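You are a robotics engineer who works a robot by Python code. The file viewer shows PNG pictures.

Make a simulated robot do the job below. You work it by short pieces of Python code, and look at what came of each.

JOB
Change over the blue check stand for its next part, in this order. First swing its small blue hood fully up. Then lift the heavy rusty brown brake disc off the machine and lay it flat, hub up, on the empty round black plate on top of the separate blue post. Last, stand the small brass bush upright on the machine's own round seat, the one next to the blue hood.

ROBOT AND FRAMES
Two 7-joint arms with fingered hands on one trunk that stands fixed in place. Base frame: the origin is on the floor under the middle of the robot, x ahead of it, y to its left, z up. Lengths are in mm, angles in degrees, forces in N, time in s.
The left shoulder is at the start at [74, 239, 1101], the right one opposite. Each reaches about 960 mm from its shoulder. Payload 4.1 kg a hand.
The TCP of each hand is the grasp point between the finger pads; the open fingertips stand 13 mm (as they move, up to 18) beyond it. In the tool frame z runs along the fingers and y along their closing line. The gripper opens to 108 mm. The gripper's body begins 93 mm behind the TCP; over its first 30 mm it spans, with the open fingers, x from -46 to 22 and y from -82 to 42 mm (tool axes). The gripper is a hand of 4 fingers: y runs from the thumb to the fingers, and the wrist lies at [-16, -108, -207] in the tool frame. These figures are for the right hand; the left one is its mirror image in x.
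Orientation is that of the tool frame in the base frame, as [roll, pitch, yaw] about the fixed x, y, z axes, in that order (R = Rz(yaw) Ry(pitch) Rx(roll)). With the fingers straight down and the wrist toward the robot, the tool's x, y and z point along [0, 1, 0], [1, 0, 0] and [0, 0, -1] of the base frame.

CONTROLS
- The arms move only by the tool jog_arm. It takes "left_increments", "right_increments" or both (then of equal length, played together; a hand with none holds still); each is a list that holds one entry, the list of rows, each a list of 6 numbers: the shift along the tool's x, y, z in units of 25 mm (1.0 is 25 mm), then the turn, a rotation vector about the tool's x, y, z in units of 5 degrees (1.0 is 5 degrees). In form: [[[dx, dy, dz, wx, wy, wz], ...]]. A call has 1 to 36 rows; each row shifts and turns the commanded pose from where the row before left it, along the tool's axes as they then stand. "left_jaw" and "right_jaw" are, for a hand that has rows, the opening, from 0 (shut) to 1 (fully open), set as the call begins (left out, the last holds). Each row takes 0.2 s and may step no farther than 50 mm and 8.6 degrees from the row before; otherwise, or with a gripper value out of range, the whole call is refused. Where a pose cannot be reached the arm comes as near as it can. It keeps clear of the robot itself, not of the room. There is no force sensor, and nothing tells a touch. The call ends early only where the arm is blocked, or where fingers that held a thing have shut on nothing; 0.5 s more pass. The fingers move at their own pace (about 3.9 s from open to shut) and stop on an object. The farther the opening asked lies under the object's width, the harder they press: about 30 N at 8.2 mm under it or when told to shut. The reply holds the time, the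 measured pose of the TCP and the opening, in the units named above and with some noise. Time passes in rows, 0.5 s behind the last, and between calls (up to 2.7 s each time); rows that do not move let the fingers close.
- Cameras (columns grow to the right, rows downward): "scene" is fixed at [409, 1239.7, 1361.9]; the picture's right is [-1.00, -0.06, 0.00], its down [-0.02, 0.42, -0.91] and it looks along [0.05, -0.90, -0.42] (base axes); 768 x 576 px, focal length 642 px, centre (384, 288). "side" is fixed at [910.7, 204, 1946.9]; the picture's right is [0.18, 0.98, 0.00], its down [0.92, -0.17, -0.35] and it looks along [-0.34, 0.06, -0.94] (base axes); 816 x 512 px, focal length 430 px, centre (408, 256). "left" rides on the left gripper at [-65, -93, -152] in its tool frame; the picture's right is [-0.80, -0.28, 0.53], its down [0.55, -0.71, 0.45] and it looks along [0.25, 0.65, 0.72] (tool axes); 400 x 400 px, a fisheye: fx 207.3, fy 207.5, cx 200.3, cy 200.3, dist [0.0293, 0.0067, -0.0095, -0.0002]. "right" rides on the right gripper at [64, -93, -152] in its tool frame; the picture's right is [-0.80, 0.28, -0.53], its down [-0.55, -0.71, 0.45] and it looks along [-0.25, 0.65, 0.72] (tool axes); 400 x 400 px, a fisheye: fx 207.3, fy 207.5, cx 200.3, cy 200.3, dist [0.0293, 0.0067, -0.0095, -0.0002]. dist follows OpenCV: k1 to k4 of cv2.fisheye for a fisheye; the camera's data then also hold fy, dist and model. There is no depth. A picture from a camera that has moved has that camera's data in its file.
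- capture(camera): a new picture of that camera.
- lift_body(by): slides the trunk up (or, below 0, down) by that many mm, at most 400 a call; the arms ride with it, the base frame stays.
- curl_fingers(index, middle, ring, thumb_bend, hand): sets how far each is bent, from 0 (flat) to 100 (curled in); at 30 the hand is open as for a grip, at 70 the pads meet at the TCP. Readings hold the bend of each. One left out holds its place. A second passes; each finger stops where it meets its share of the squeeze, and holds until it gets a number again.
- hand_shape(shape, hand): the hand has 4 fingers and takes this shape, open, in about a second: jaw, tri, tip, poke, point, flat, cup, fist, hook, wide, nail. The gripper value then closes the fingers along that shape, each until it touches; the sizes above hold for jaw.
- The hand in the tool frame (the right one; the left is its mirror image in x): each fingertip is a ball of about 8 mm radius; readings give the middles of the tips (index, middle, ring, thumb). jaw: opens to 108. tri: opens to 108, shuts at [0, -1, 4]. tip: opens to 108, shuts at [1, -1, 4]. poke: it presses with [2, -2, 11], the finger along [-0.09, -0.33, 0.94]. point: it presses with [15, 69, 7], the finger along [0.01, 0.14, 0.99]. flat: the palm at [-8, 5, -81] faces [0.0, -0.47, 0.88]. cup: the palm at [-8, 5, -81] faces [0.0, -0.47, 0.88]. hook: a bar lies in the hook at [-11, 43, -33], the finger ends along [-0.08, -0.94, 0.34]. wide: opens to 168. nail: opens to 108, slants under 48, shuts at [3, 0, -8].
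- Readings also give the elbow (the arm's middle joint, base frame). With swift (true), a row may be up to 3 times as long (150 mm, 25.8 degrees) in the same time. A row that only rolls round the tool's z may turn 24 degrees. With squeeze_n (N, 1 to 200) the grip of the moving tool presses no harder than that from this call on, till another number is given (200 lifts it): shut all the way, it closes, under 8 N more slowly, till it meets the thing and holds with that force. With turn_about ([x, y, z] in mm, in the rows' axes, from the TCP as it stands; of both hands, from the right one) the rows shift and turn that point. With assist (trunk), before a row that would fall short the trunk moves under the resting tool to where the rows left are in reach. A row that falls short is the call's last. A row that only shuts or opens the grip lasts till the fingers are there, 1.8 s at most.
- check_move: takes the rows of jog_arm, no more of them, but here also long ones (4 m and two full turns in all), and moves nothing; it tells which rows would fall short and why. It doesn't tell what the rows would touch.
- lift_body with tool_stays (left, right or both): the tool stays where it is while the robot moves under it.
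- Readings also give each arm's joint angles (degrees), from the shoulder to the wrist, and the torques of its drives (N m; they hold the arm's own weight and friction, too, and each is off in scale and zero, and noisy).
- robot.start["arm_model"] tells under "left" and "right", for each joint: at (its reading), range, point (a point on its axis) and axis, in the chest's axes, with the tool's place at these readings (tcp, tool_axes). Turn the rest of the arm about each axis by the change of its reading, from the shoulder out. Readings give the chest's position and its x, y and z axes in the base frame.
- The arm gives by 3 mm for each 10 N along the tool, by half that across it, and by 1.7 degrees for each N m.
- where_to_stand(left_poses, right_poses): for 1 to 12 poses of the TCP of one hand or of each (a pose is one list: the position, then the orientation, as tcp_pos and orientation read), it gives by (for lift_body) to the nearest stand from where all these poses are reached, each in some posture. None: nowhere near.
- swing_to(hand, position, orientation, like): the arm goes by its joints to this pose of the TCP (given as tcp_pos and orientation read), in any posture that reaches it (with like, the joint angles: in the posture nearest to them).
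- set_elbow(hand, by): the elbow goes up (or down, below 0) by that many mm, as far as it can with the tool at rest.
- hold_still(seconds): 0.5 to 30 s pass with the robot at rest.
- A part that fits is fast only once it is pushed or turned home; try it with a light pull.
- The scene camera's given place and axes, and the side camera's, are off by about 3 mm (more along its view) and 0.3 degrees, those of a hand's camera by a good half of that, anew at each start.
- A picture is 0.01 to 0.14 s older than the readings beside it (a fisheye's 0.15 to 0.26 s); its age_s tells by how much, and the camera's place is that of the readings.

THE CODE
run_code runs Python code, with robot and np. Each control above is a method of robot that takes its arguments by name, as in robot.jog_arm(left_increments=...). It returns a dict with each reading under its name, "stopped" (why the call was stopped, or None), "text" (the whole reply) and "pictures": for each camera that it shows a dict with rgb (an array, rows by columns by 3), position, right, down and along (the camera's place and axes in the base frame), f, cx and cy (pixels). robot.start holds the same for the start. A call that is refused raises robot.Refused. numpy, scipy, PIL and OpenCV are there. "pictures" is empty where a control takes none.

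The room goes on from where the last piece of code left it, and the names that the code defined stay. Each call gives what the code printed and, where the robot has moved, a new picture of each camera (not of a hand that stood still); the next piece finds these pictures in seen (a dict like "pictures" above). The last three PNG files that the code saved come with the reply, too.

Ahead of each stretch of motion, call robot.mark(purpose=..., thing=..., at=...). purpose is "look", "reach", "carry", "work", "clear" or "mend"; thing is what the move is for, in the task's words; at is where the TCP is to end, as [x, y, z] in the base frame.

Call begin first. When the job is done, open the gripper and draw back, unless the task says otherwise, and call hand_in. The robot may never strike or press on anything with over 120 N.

Request:
begin()

```text
The code runs in /workdir/runs/start0.
time_s: 0.0
left_tcp_pos: [447.0, 505.9, 1204.3]
left_orientation: [-180.0, 0.1, 90.0]
left_gripper_width: 107.5
left_shape: jaw
left_bend: [30.0, 30.0, 30.0, 30.0]
left_fingertips: [[-9.4, 60.4, 4.3], [10.2, 61.9, 3.2], [28.8, 61.4, 0.1], [7.2, -60.9, 2.6]]
left_joint angles: [9.8, 97.6, 39.3, 115.5, 99.7, -98.1, 32.7]
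left_joint torques: [8.86, 17.45, 5.51, -2.16, -1.41, 1.13, -0.01]
left_elbow: [104.4, 616.3, 1174.5]
right_tcp_pos: [577.2, 91.8, 1232.2]
right_orientation: [-179.8, 0.0, 90.0]
right_gripper_width: 108.1
right_shape: jaw
right_bend: [30.0, 30.0, 30.0, 30.0]
right_fingertips: [[9.1, 60.0, 4.5], [-9.4, 62.3, 3.9], [-28.6, 62.3, 0.0], [-6.1, -60.5, 2.0]]
right_joint angles: [119.2, 31.8, -63.1, 72.7, -98.4, 99.2, -114.3]
right_joint torques: [19.89, 10.63, 4.96, -2.9, -0.23, -0.39, -0.16]
right_elbow: [411.4, -239.5, 1337.7]
trunk travel left (down, up): [-607.0, 333.0]
chest position: [4.5, 3.0, 1099.7]
chest axes: [[1.0, 0.0, -0.0032], [0.0, 1.0, -0.0023], [0.0032, 0.0023, 1.0]]
at 0 s; pictures: scene, right, left, side
```

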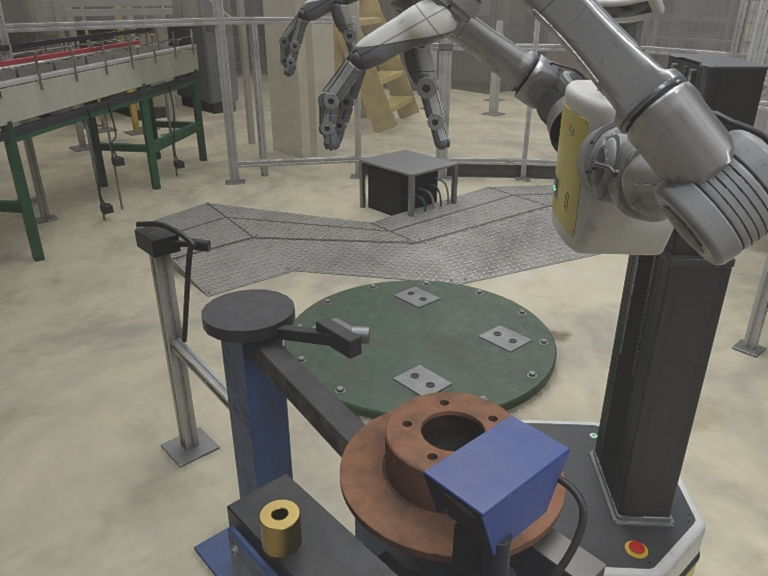

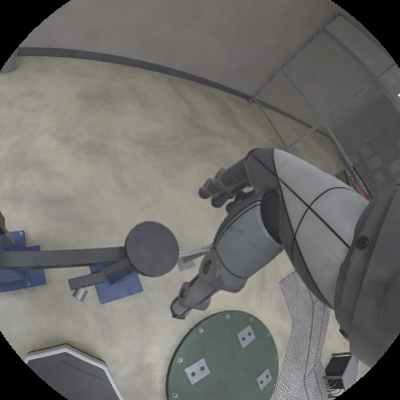

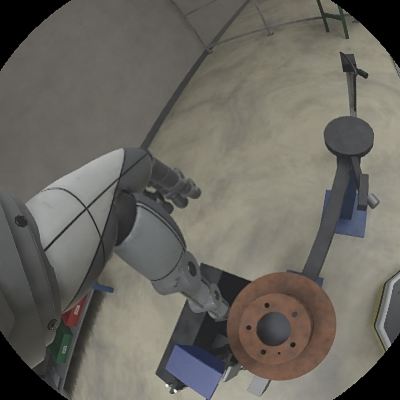

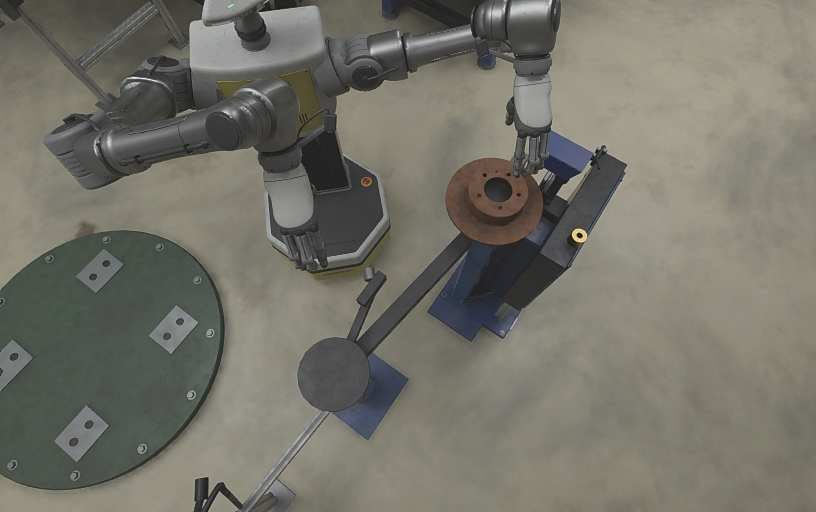

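```python
import pprint
from PIL import Image
s=robot.start
print(s.keys())
pprint.pprint(s['arm_model'])
for k,p in s['pictures'].items():
    print(k,{a:b for a,b in p.items() if a!='rgb'}, p['rgb'].shape)
    Image.fromarray(p['rgb']).save(f'{k}0.png')
def crop(p,box,sc,name):
    im=Image.fromarray(p['rgb'] if isinstance(p,dict) else p).crop(box)
    im=im.resize((im.width*sc,im.height*sc),Image.BICUBIC); im.save(name)
P0=s['pictures']
crop(P0['scene'],(180,260,640,576),3,'a.png')
crop(P0['side'],(420,110,660,350),5,'b.png')
crop(P0['left'],(140,220,360,400),5,'c.png')
```

```text
dict_keys(['stopped', 'text', 'time_s', 'left_tcp_pos', 'left_orientation', 'left_gripper_width', 'left_shape', 'left_bend', 'left_fingertips', 'left_joint angles', 'left_joint torques', 'left_elbow', 'right_tcp_pos', 'right_orientation', 'right_gripper_width', 'right_shape', 'right_bend', 'right_fingertips', 'right_joint angles', 'right_joint torques', 'right_elbow', 'trunk travel left (down, up)', 'chest position', 'chest axes', 'pictures', 'arm_model'])
{'left': {'at': [9.8, 97.61, 39.34, 115.55, 99.67, -98.09, 32.7],
          'axis': [[0.001, -0.9547, -0.2977],
                   [0.9849, -0.0507, 0.1657],
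                   [-0.0279, -0.9902, -0.1372],
                   [0.7566, 0.0688, -0.6502],
                   [-0.5774, 0.537, -0.6151],
                   [-0.4295, -0.8404, -0.3305],
                   [-0.6062, -0.0029, 0.7953]],
          'point': [[66.4, 163.1, 0.9],
                    [70.1, 236.6, 1.4],
                    [73.3, 350.4, 17.1],
                    [101.4, 611.9, 77.5],
                    [172.1, 581.7, 156.5],
                    [329.7, 515.9, 316.1],
                    [363.0, 516.1, 272.4]],
          'range': [[-66.0, 170.0],
                    [-23.0, 147.0],
                    [-147.0, 147.0],
                    [2.0, 144.0],
                    [-164.0, 164.0],
                    [-115.0, 115.0],
                    [-172.0, 172.0]],
          'slides': [False, False, False, False, False, False, False],
          'tcp': [439.0, 500.5, 109.7],
          'tool_axes': [[-0.0001, 1.0, 0.0036],
                        [1.0, 0.0, 0.0056],
                        [0.0056, 0.0036, -1.0]]},
 'right': {'at': [119.22, 31.82, -63.05, 72.73, -98.37, 99.19, -114.3],
           'axis': [[-0.001, -0.956, 0.2933],
                    [0.4909, -0.256, -0.8328],
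                    [0.8427, -0.1029, 0.5284],
                    [-0.5377, -0.2073, 0.8172],
                    [0.2258, 0.8985, 0.3765],
                    [-0.7254, 0.4131, -0.5506],
                    [0.6058, 0.0033, -0.7956]],
           'point': [[66.4, -168.2, 0.1],
                     [85.3, -232.3, 31.0],
                     [182.1, -244.1, 91.7],
                     [407.2, -241.0, 240.5],
                     [456.6, -158.3, 294.1],
                     [460.1, 70.3, 342.7],
                     [493.4, 70.5, 298.9]],
           'range': [[-66.0, 170.0],
                     [-23.0, 147.0],
                     [-147.0, 147.0],
                     [2.0, 144.0],
                     [-164.0, 164.0],
                     [-115.0, 115.0],
                     [-172.0, 172.0]],
           'slides': [False, False, False, False, False, False, False],
           'tcp': [569.3, 87.4, 136.4],
           'tool_axes': [[-0.0007, 1.0, 0.0037],
                         [1.0, 0.0007, 0.005],
                         [0.005, 0.0037, -1.0]]}}
scene {'position': array([ 409. , 1239.7, 1361.9]), 'right': array([-0.9984, -0.0571,  0.    ]), 'down': array([-0.0242,  0.4239, -0.9054]), 'along': array([ 0.0517, -0.9039, -0.4246]), 'f': 642.3, 'cx': 384.0, 'cy': 288.0, 'age_s': 0.037} (576, 768, 3)
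right {'position': array([ 483.4,  157.7, 1383.4]), 'right': array([ 0.2848, -0.7971,  0.5326]), 'down': array([-0.7066, -0.55  , -0.4453]), 'along': array([ 0.6478, -0.2496, -0.7198]), 'f': 207.3, 'cx': 200.3, 'cy': 200.3, 'fy': 207.5, 'dist': array([ 0.0293,  0.0067, -0.0095, -0.0002]), 'model': 'fisheye', 'age_s': 0.183} (400, 400, 3)
left {'position': array([ 355.6,  441.7, 1355.9]), 'right': array([-0.2834, -0.7987, -0.5307]), 'down': array([-0.7074,  0.5478, -0.4467]), 'along': array([ 0.6475,  0.2489, -0.7203]), 'f': 207.3, 'cx': 200.3, 'cy': 200.3, 'fy': 207.5, 'dist': array([ 0.0293,  0.0067, -0.0095, -0.0002]), 'model': 'fisheye', 'age_s': 0.175} (400, 400, 3)
side {'position': array([ 910.7,  204. , 1946.9]), 'right': array([0.1772, 0.9842, 0.    ]), 'down': array([ 0.9236, -0.1663, -0.3454]), 'along': array([-0.3399,  0.0612, -0.9385]), 'f': 429.7, 'cx': 408.0, 'cy': 256.0, 'age_s': 0.044} (512, 816, 3)
at 0 s; pictures: a.png, b.png, c.png
```

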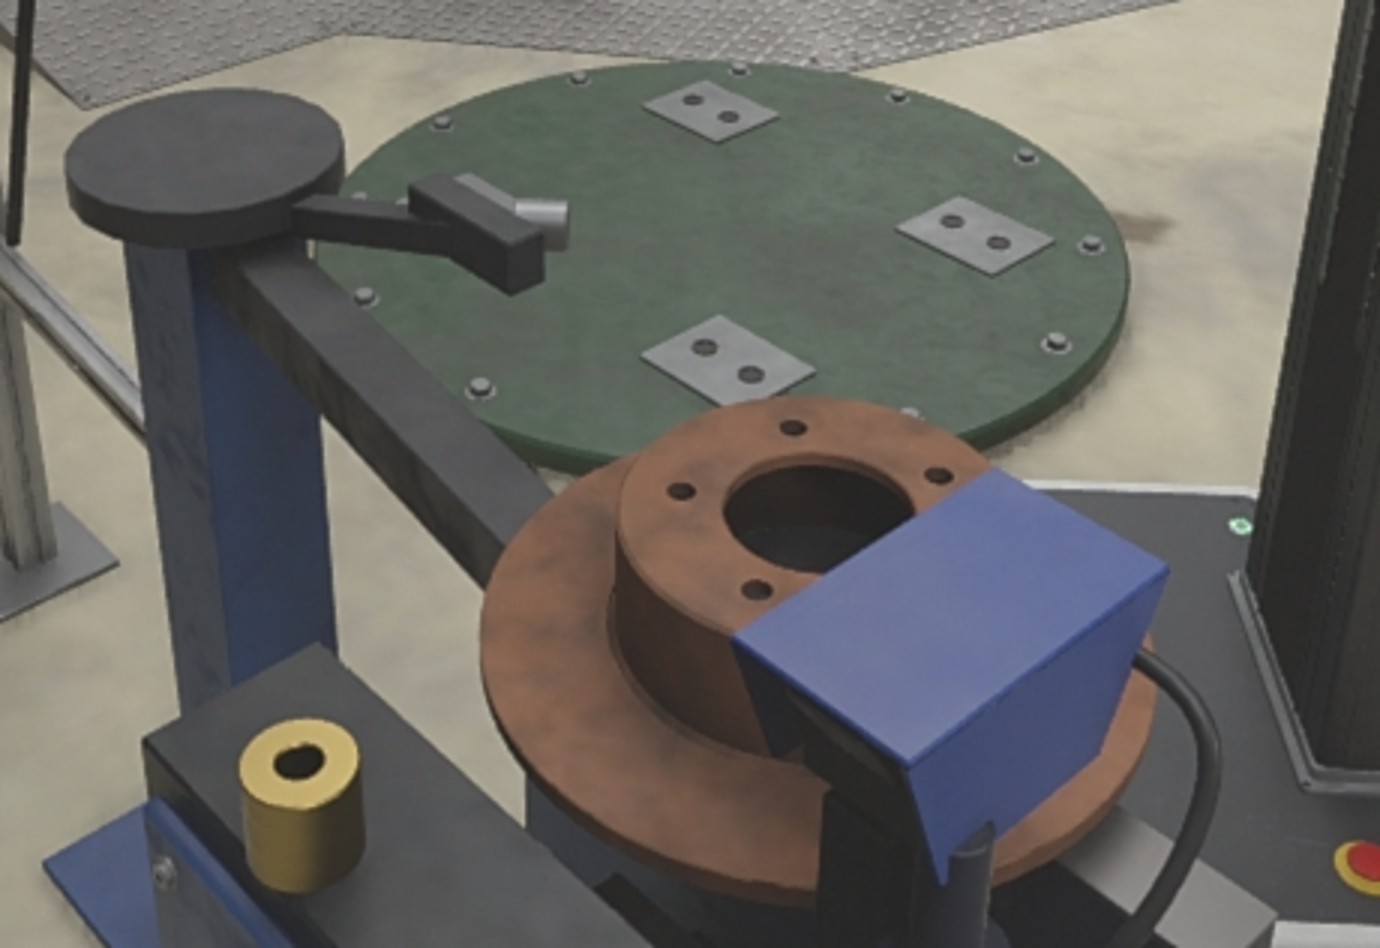

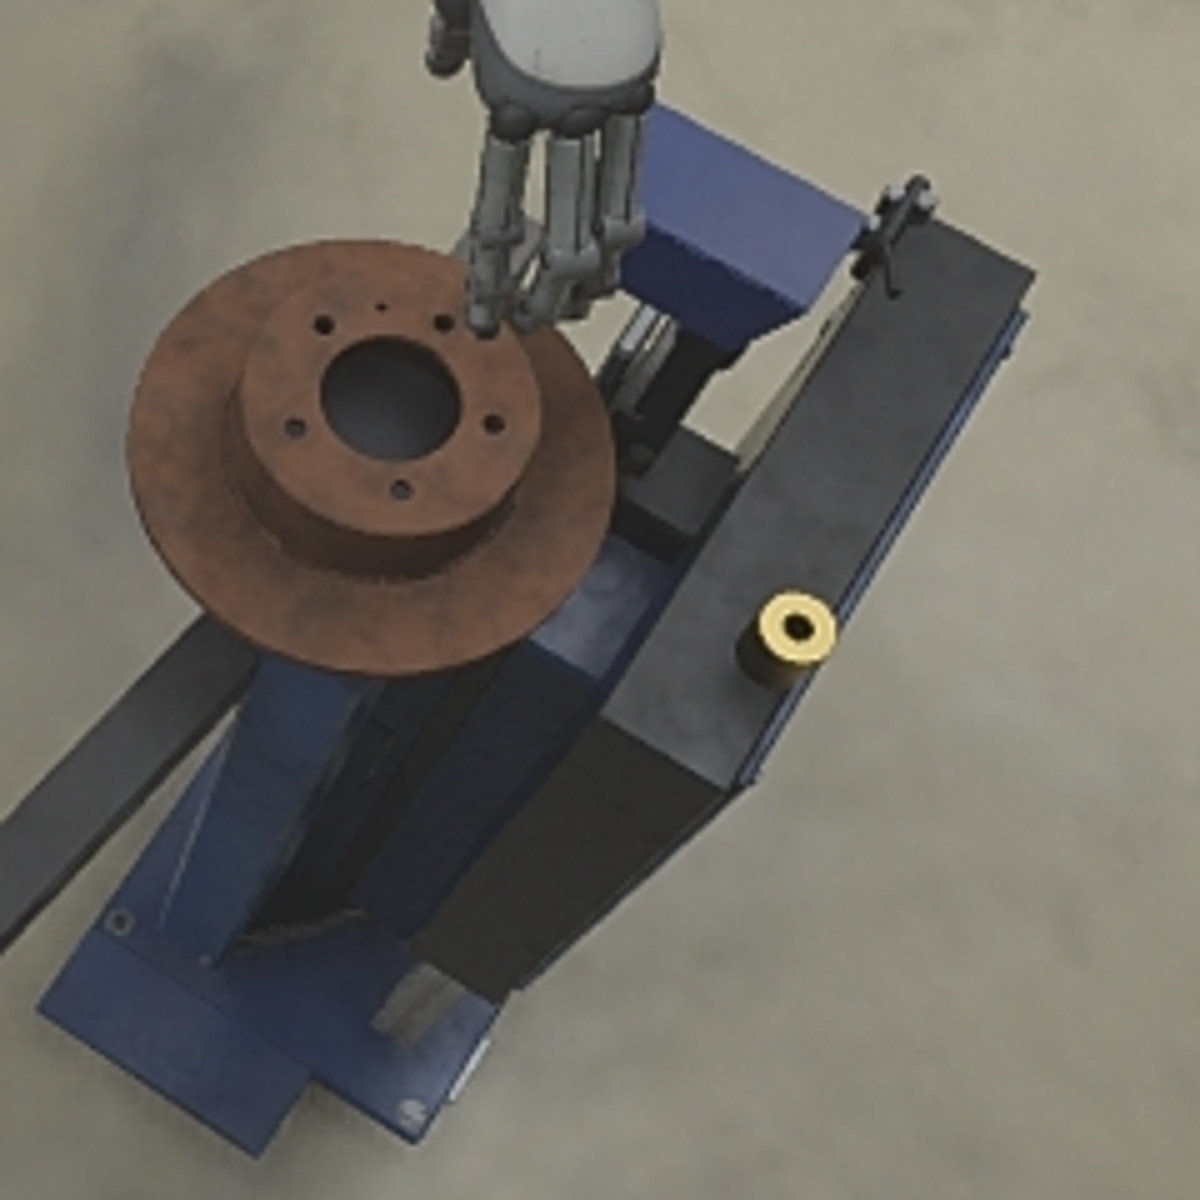

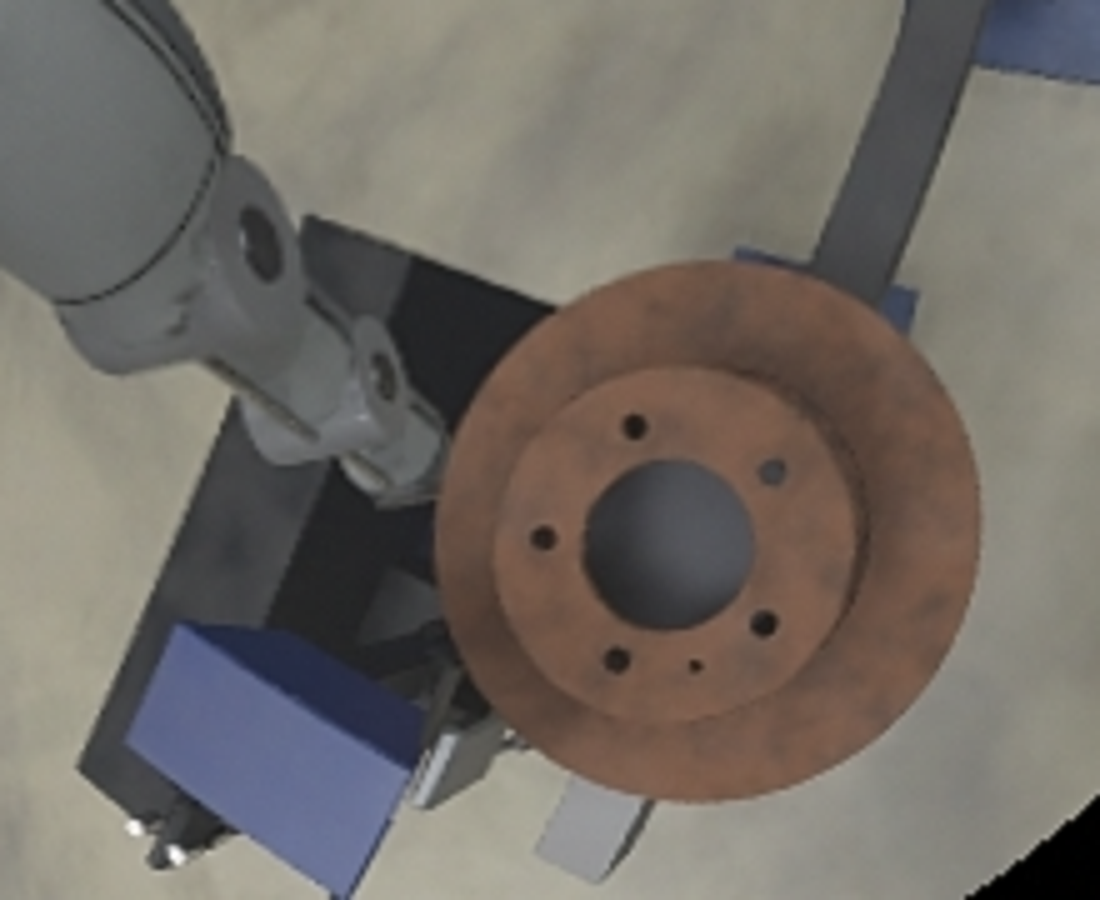

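```python
import cv2
from scipy.spatial.transform import Rotation as Rot
from scipy.optimize import least_squares
np.set_printoptions(precision=1,suppress=True,linewidth=150)
def axes(p):
    M=np.array([p['right'],p['down'],p['along']]).T
    u,_,v=np.linalg.svd(M); return u@v
def ray(p,uv):
    u,v=uv
    x=(u-p['cx'])/p['f']; y=(v-p['cy'])/p.get('fy',p['f'])
    if p.get('model')=='fisheye':
        td=np.hypot(x,y); k=p['dist']; t=td
        for _ in range(20):
            f=t*(1+k[0]*t**2+k[1]*t**4+k[2]*t**6+k[3]*t**8)-td
            t-=f/(1+3*k[0]*t**2+5*k[1]*t**4+7*k[2]*t**6+9*k[3]*t**8)
        d=np.array([x/td*np.sin(t),y/td*np.sin(t),np.cos(t)])
    else: d=np.array([x,y,1.]); d/=np.linalg.norm(d)
    return np.array(p['position'],float),axes(p)@d
def proj(p,X):
    X=np.atleast_2d(np.array(X,float)); c=(X-p['position'])@axes(p)
    if p.get('model')=='fisheye':
        r=np.hypot(c[:,0],c[:,1])+1e-9; t=np.arctan2(r,c[:,2]);k=p['dist']
        td=t*(1+k[0]*t**2+k[1]*t**4+k[2]*t**6+k[3]*t**8)
        x=c[:,0]/r*td;y=c[:,1]/r*td
    else: x=c[:,0]/c[:,2];y=c[:,1]/c[:,2]
    return np.c_[p['cx']+p['f']*x,p['cy']+p.get('fy',p['f'])*y]
def tri(obs):
    A=np.zeros((3,3));b=np.zeros(3)
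    for p,uv in obs:
        o,d=ray(p,uv);M=np.eye(3)-np.outer(d,d);A+=M;b+=M@o
    X=np.linalg.solve(A,b)
    return X,[np.round(proj(p,X)[0]-uv,1) for p,uv in obs]
def onz(p,uv,z):
    o,d=ray(p,uv); return o+d*(z-o[2])/d[2]
def avg(cam,n=8):
    ps=[robot.capture(camera=cam)['pictures'][cam] for _ in range(n)]
    q=dict(ps[-1]); q['rgb']=np.mean([p['rgb'].astype(float) for p in ps],0).round().astype(np.uint8)
    for k in ['position','right','down','along']: q[k]=np.mean([p[k] for p in ps],0)
    return q
A={c:avg(c,6) for c in ['scene','side','left','right']}
def cropg(p,box,sc,name,gamma=0.6,grid=10):
    a=p['rgb'] if isinstance(p,dict) else p
    a=(255*(a/255.)**gamma).astype(np.uint8)
    im=np.array(Image.fromarray(a).crop(box).resize(((box[2]-box[0])*sc,(box[3]-box[1])*sc),Image.BICUBIC))
    if grid:
        for u in range((box[0]//grid+1)*grid,box[2],grid):
            x=(u-box[0])*sc; cv2.line(im,(x,0),(x,8),(255,255,0),1); cv2.putText(im,str(u),(x-12,20),0,0.35,(255,255,0),1)
        for v in range((box[1]//grid+1)*grid,box[3],grid):
            y=(v-box[1])*sc; cv2.line(im,(0,y),(8,y),(255,255,0),1); cv2.putText(im,str(v),(10,y+4),0,0.35,(255,255,0),1)
    if name: Image.fromarray(im).save(name)
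    return im
cropg(A['scene'],(400,400,620,576),6,'a.png')
cropg(A['side'],(520,120,640,260),8,'b.png')
cropg(A['left'],(150,320,280,400),10,'c.png')
sc_=lambda x,y:(180+x/3,260+y/3)
si_=lambda x,y:(420+x/5,110+y/5)
le_=lambda x,y:(140+x/5,220+y/5)
S,D,L,Rr=A['scene'],A['side'],A['left'],A['right']
print('bush top',tri([(S,sc_(299,762)),(D,si_(798,627))]))
print('hub top',tri([(S,sc_(820,515)),(D,si_(390,398)),(L,le_(668,545))]))
print('plate',tri([(S,sc_(205,152)),(D,(333.5,374)),(L,(349,134.5))]))
print('hood A',tri([(S,sc_(733,637)),(D,si_(808,307)),(L,le_(175,624))]))
print('hood B',tri([(S,sc_(908,765)),(D,si_(868,218)),(L,le_(125,744))]))
print('hood C',tri([(S,sc_(1168,568)),(L,le_(345,903))]))
print('hood D',tri([(S,sc_(995,466)),(L,le_(411,772))]))
```

```text
bush top (array([544.7, 744.7, 868.8]), [array([ 0.6, -0.2]), array([0.1, 0.2])])
hub top (array([357.9, 568.6, 846.3]), [array([ 0.4, -0.4]), array([0.2, 0.4]), array([0.1, 0.2])])
plate (array([772.7,  21.9, 727.1]), [array([-0.1,  0.3]), array([ 0.4, -0. ]), array([ 0.3, -0.3])])
hood A (array([397.3, 767.1, 951.3]), [array([ 1. , -0.8]), array([0.5, 0.4]), array([0.3, 0.1])])
hood B (array([347.3, 817.3, 949.7]), [array([ 0.8, -0.1]), array([ 0.2, -0.1]), array([ 0.2, -0.3])])
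hood C (array([254.7, 725.1, 949.9]), [array([ 1.1, -0.2]), array([-0. , -0.5])])
hood D (array([305.9, 674.3, 951. ]), [array([ 0.1, -0. ]), array([-0., -0.])])
at 0 s; pictures: a.png, b.png, c.png
```

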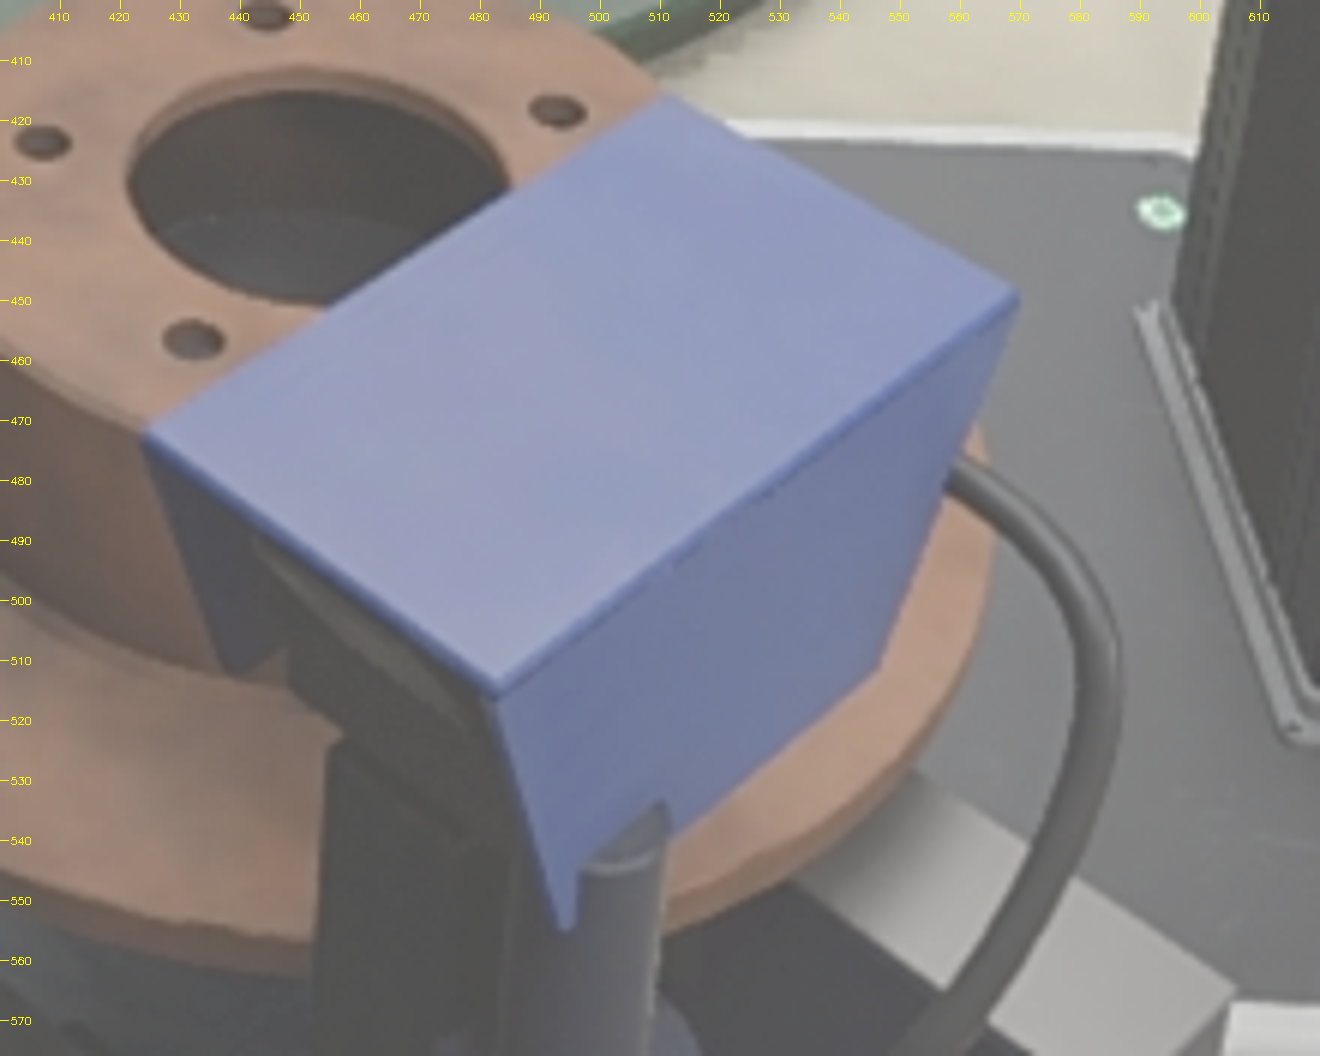

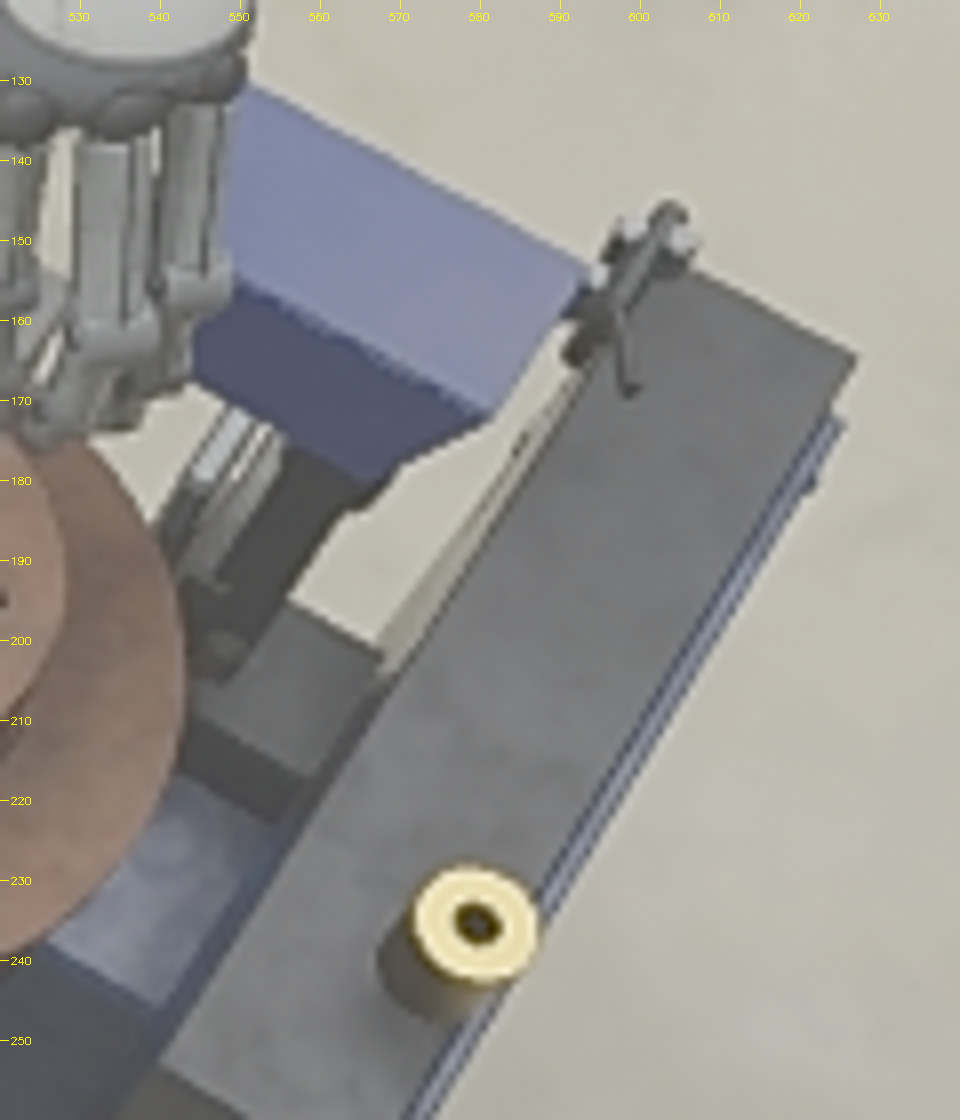

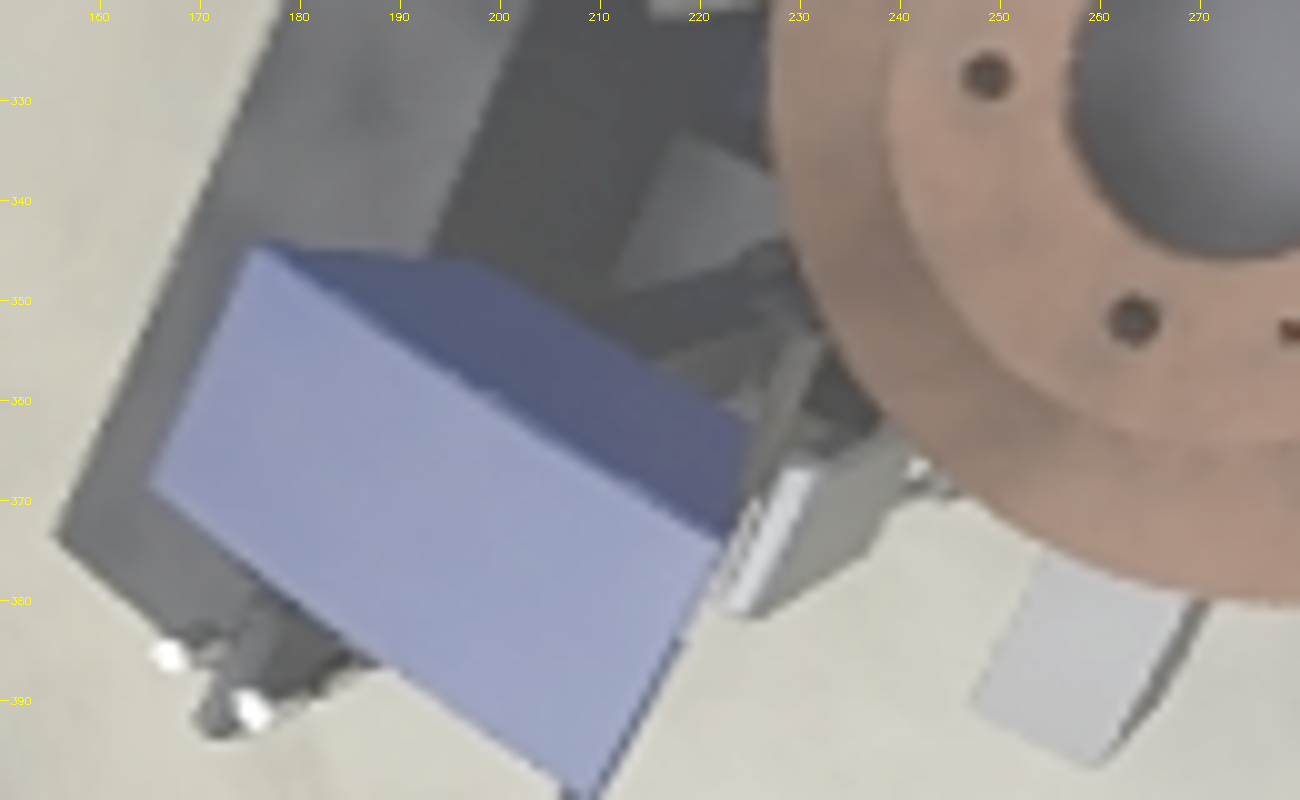

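```python
hA,hB,hC,hD=[np.array(x) for x in ([397.3,767.1,951.3],[347.3,817.3,949.7],[254.7,725.1,949.9],[305.9,674.3,951.])]
O=(hA+hB+hC+hD)/4; O[2]=0
U=(hA-hD+hB-hC);U[2]=0;U/=np.linalg.norm(U);V=np.array([U[1],-U[0],0]);Z=np.array([0,0,1.])
print(O,np.degrees(np.arctan2(U[1],U[0])))
def m(X): X=np.array(X)-O; return np.array([X@U,X@V,X[2]])
def w(u,v,z): return O+u*U+v*V+z*Z
def onplane(p,uv,n,X0):
    o,d=ray(p,uv); return o+d*((X0-o)@n)/(d@n)
for h in (hA,hB,hC,hD):print(m(h))
X,e=tri([(S,(438,512.5)),(D,(567,181)),(L,(197,346))]);print('A low rear',m(X),e)
print('A low front',m(onplane(L,(225,363),V,hA)))
print('B low rear',m(onplane(S,(494.5,555),V,hB)),'front',m(onplane(S,(547,511),V,hB)))
X,e=tri([(D,(545,179.5)),(L,(230,367))]);print('silver plate corner',m(X),e)
X,e=tri([(S,(605,565)),(L,(247,390))]);print('grey block',m(X),e)
X,e=tri([(D,(605,149.5)),(L,(167,385.5))]);print('knob',m(X),e)
X,e=tri([(D,(598.5,148.5)),(L,(175,391))]);print('knob',m(X),e)
X,e=tri([(D,(627,165)),(L,(155.5,373.5))]);print('cab corner',m(X),e)
X,e=tri([(D,si_(600,712)),(S,sc_(318,644)),(L,le_(412,256))]);print('cab corner',m(X),X,e)
X,e=tri([(D,si_(730,790)),(S,sc_(143,740)),(L,le_(305,215))]);print('cab corner',m(X),X,e)
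print('disc',m([357.9,568.6,846]),'bush',m([544.7,744.7,868.8]),'plate',m([772.7,21.9,727]))
cropg(A['scene'],(420,460,640,576),6,'a.png',gamma=0.4)
cropg(A['right'],(0,190,200,330),6,'b.png')
cropg(A['side'],(280,250,440,450),6,'c.png')
```

```text
[326.3 746.    0. ] 45.155272735091906
[ 65.1  35.4 951.3]
[ 65.4 -35.4 949.7]
[-65.3 -36.1 949.9]
[-65.2  36.1 951. ]
A low rear [ 45.6  36.1 887.1] [array([-1.1,  0.3]), array([ 0. , -0.3]), array([0.2, 0.1])]
A low front [-39.6  35.4 889.5]
B low rear [ 43.3 -35.4 886.1] front [-38.8 -35.4 886.4]
silver plate corner [-11.6 -29.8 745.4] [array([ 0.1, -0.1]), array([ 0.1, -0.1])]
grey block [-103.4  -63.5  785.1] [array([-11.8,   0.8]), array([0.6, 4.2])]
knob [  89.5 -135.1  867.3] [array([-0.,  0.]), array([-0.,  0.])]
knob [  73.5 -153.   838.7] [array([ 0.2, -0.2]), array([ 0.2, -0.1])]
cab corner [ 170.5 -159.1  825.5] [array([ 0., -0.]), array([ 0., -0.])]
cab corner [ 90.9 240.4 828.6] [560.8 640.9 828.6] [array([0.3, 0.2]), array([ 0.8, -0.1]), array([ 0.1, -0.2])]
cab corner [170.5 240.7 828.6] [617.2 697.1 828.6] [array([-0.1,  0.1]), array([0.2, 0.1]), array([-0.1, -0. ])]
disc [-103.5  147.5  846. ] bush [153.1 155.7 868.8] plate [-198.6  827.1  727. ]
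at 0 s; pictures: a.png, b.png, c.png
```

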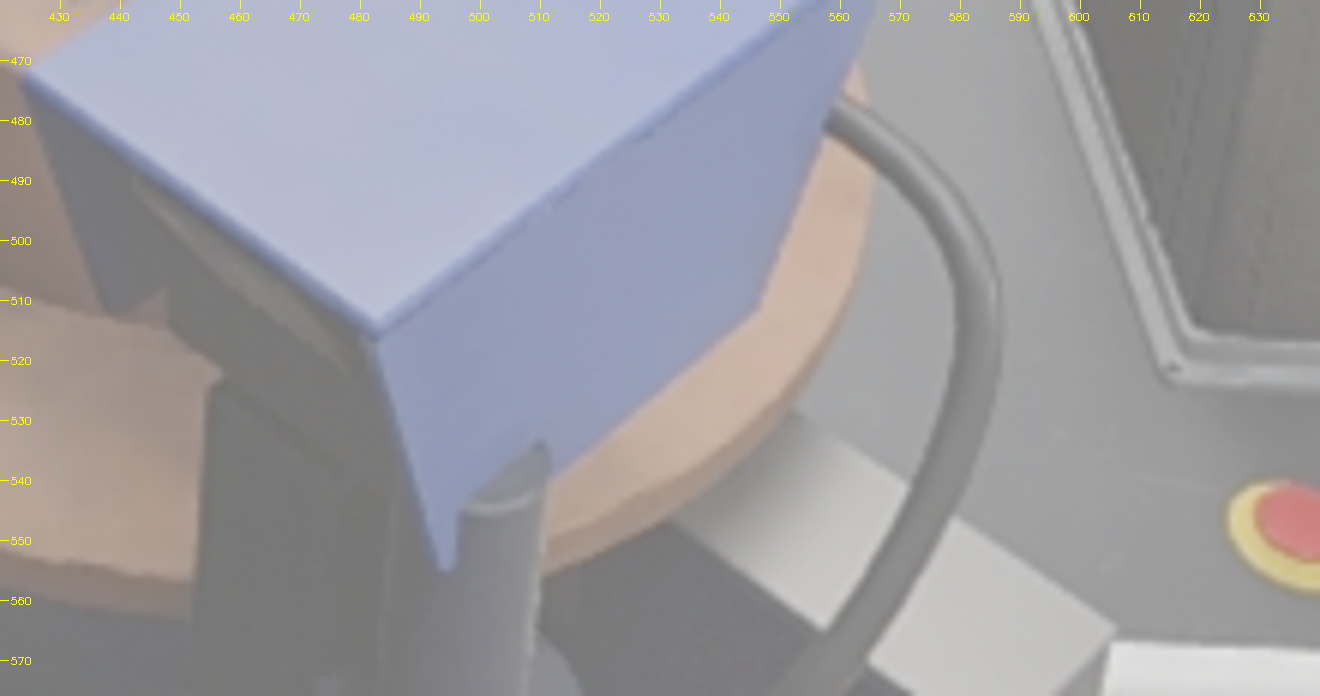

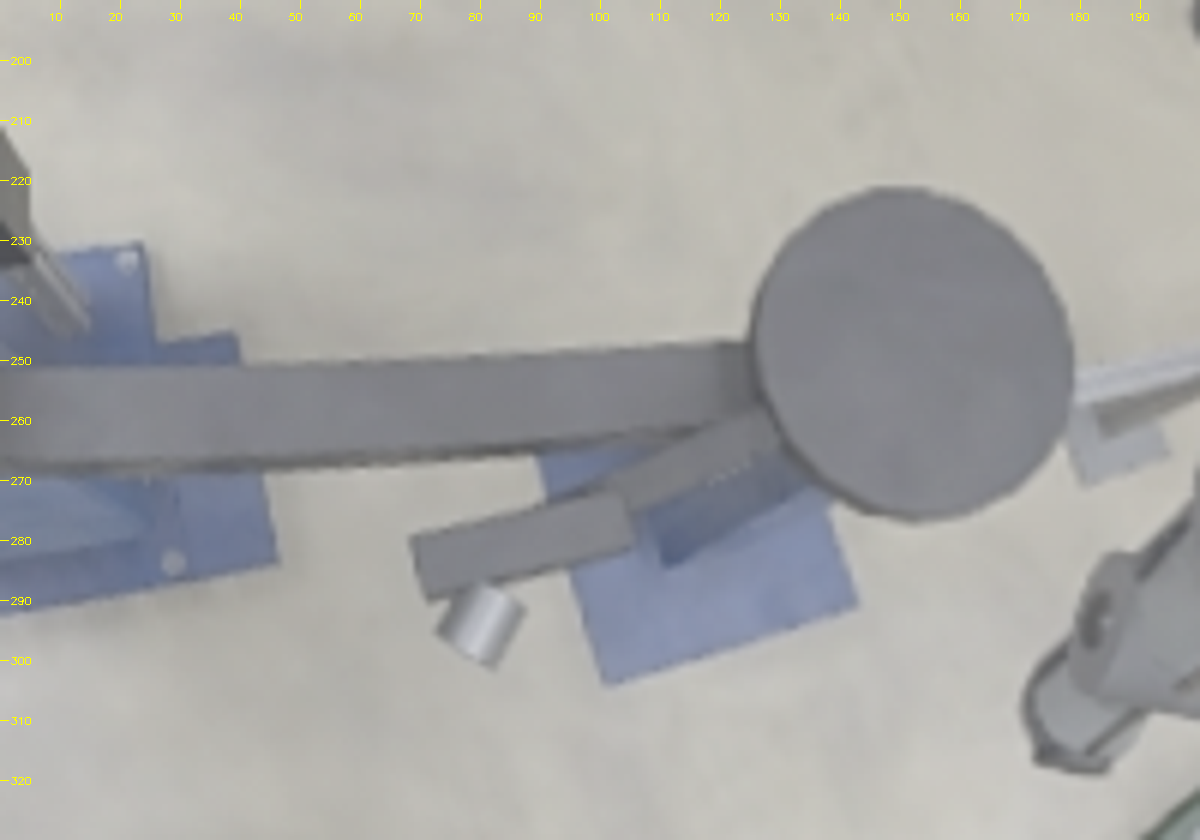

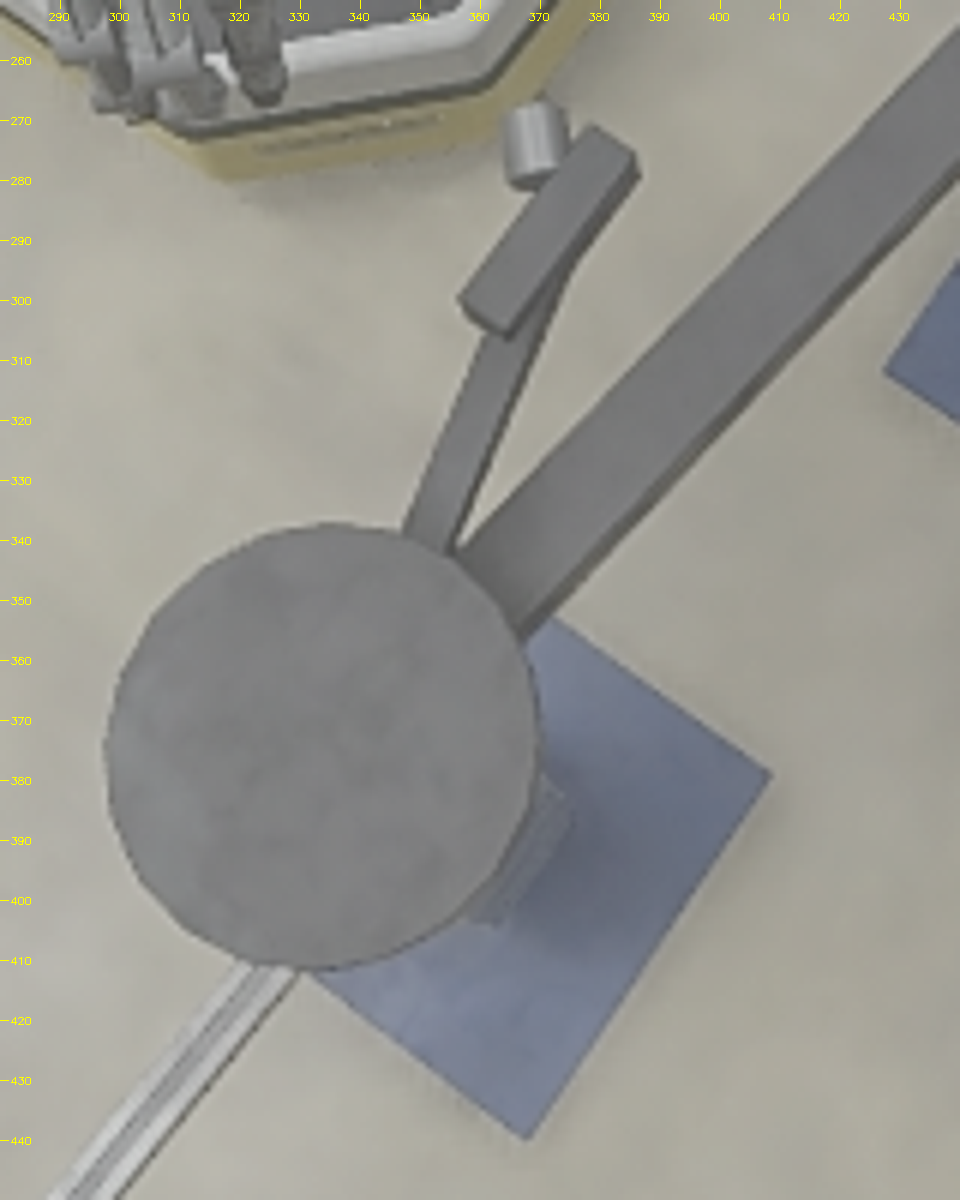

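```python
from scipy.ndimage import map_coordinates
def circ(c,r,a=None):
    if a is None:a=np.linspace(0,2*np.pi,120)
    return np.c_[c[0]+r*np.cos(a),c[1]+r*np.sin(a),np.full(len(a),c[2])]
def fitcirc(obs,x0):
    def f(x):
        out=[]
        for p,pts in obs:
            q=proj(p,circ(x[:3],x[3],np.linspace(0,2*np.pi,4000)))
            for uv in pts:
                d=np.linalg.norm(q-uv,axis=1).min(); X=onz(p,uv,x[2])
                out.append(d*np.sign(np.linalg.norm(X[:2]-x[:2])-x[3]))
        return np.array(out)
    r=least_squares(f,x0,diff_step=1e-3); return r.x,np.abs(r.fun).max()
rim=fitcirc([(S,[sc_(*a) for a in [(481,630),(520,525),(600,467),(540,770),(650,840),(760,868),(1060,835),(1130,762)]]),
 (D,[si_(*a) for a in [(127,450),(360,239),(200,295),(616,460),(590,360)]]),
 (L,[le_(*a) for a in [(436,540),(700,801),(981,520),(720,260),(900,722),(520,735)]])],[358,568,790,140]);print('rim top',rim)
hub=fitcirc([(S,[sc_(*a) for a in [(617,520),(650,445),(790,396),(920,423),(660,600),(720,632)]]),
 (D,[si_(*a) for a in [(243,400),(390,535),(541,400),(290,500),(500,490)]]),
 (L,[le_(*a) for a in [(495,550),(680,367),(855,540),(660,720),(800,665),(560,415)]])],[358,568,846,85]);print('hub',hub)
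bore=fitcirc([(S,[(421,431),(450,411),(485,431),(450,451),(428,444)]),
 (D,[si_(*a) for a in [(320,398),(390,335),(461,398),(390,462)]]),
 (L,[le_(*a) for a in [(583,545),(668,459),(754,545),(668,631)]])],[358,568,846,40]);print('bore',bore)
plate=fitcirc([(S,[sc_(*a) for a in [(66,160),(210,88),(343,140),(200,214),(100,200),(300,190)]]),
 (D,[(297.5,375),(334,337),(370,372),(332,411.5)]),
 (Rr,[(126,248),(150,221),(179,250),(153,276.5)])],[772,22,727,100]);print('plate',plate)
bush=fitcirc([(S,[sc_(*a) for a in [(239,768),(300,718),(360,760),(298,808)]]),
 (D,[(571.7,235),(579,228),(587.4,236),(580,243)])],[544,744,868,22]);print('bush',bush)
def over(p,box,sc,name,curves,gamma=0.7):
    im=cropg(p,box,sc,None,gamma)
    cols=[(0,255,0),(255,0,0),(0,255,255),(255,0,255),(255,255,0),(255,255,255)]
    for i,c in enumerate(curves):
        q=(proj(p,c)-box[:2])*sc
        for a in q:
            if np.all(np.abs(a)<1e4): cv2.circle(im,(int(a[0]),int(a[1])),1 if len(q)>8 else 3,cols[i%6],-1)
    Image.fromarray(im).save(name)
c=hub[0]
cv=[circ(rim[0],rim[0][3]),circ(rim[0]-[0,0,9,0],rim[0][3]),circ(c,c[3]),circ([c[0],c[1],rim[0][2]],c[3]),circ(bore[0],bore[0][3]),circ([*bush[0][:2],828.6],bush[0][3])]
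over(S,(240,370,600,576),4,'a.png',cv)
over(D,(430,140,600,260),7,'b.png',cv)
```

```text
rim top (array([358.3, 568.3, 790.1, 146.3]), np.float64(2.2238671113425657))
hub (array([359. , 568.4, 845.6,  86.4]), np.float64(1.8348829825475328))
bore (array([359. , 568.8, 847.5,  41.3]), np.float64(0.9846056883532276))
plate (array([770.4,  23. , 732. ,  98.6]), np.float64(0.717365732304606))
bush (array([545. , 744.6, 868.6,  20.9]), np.float64(0.6464523305639188))
at 0 s; pictures: a.png, b.png
```

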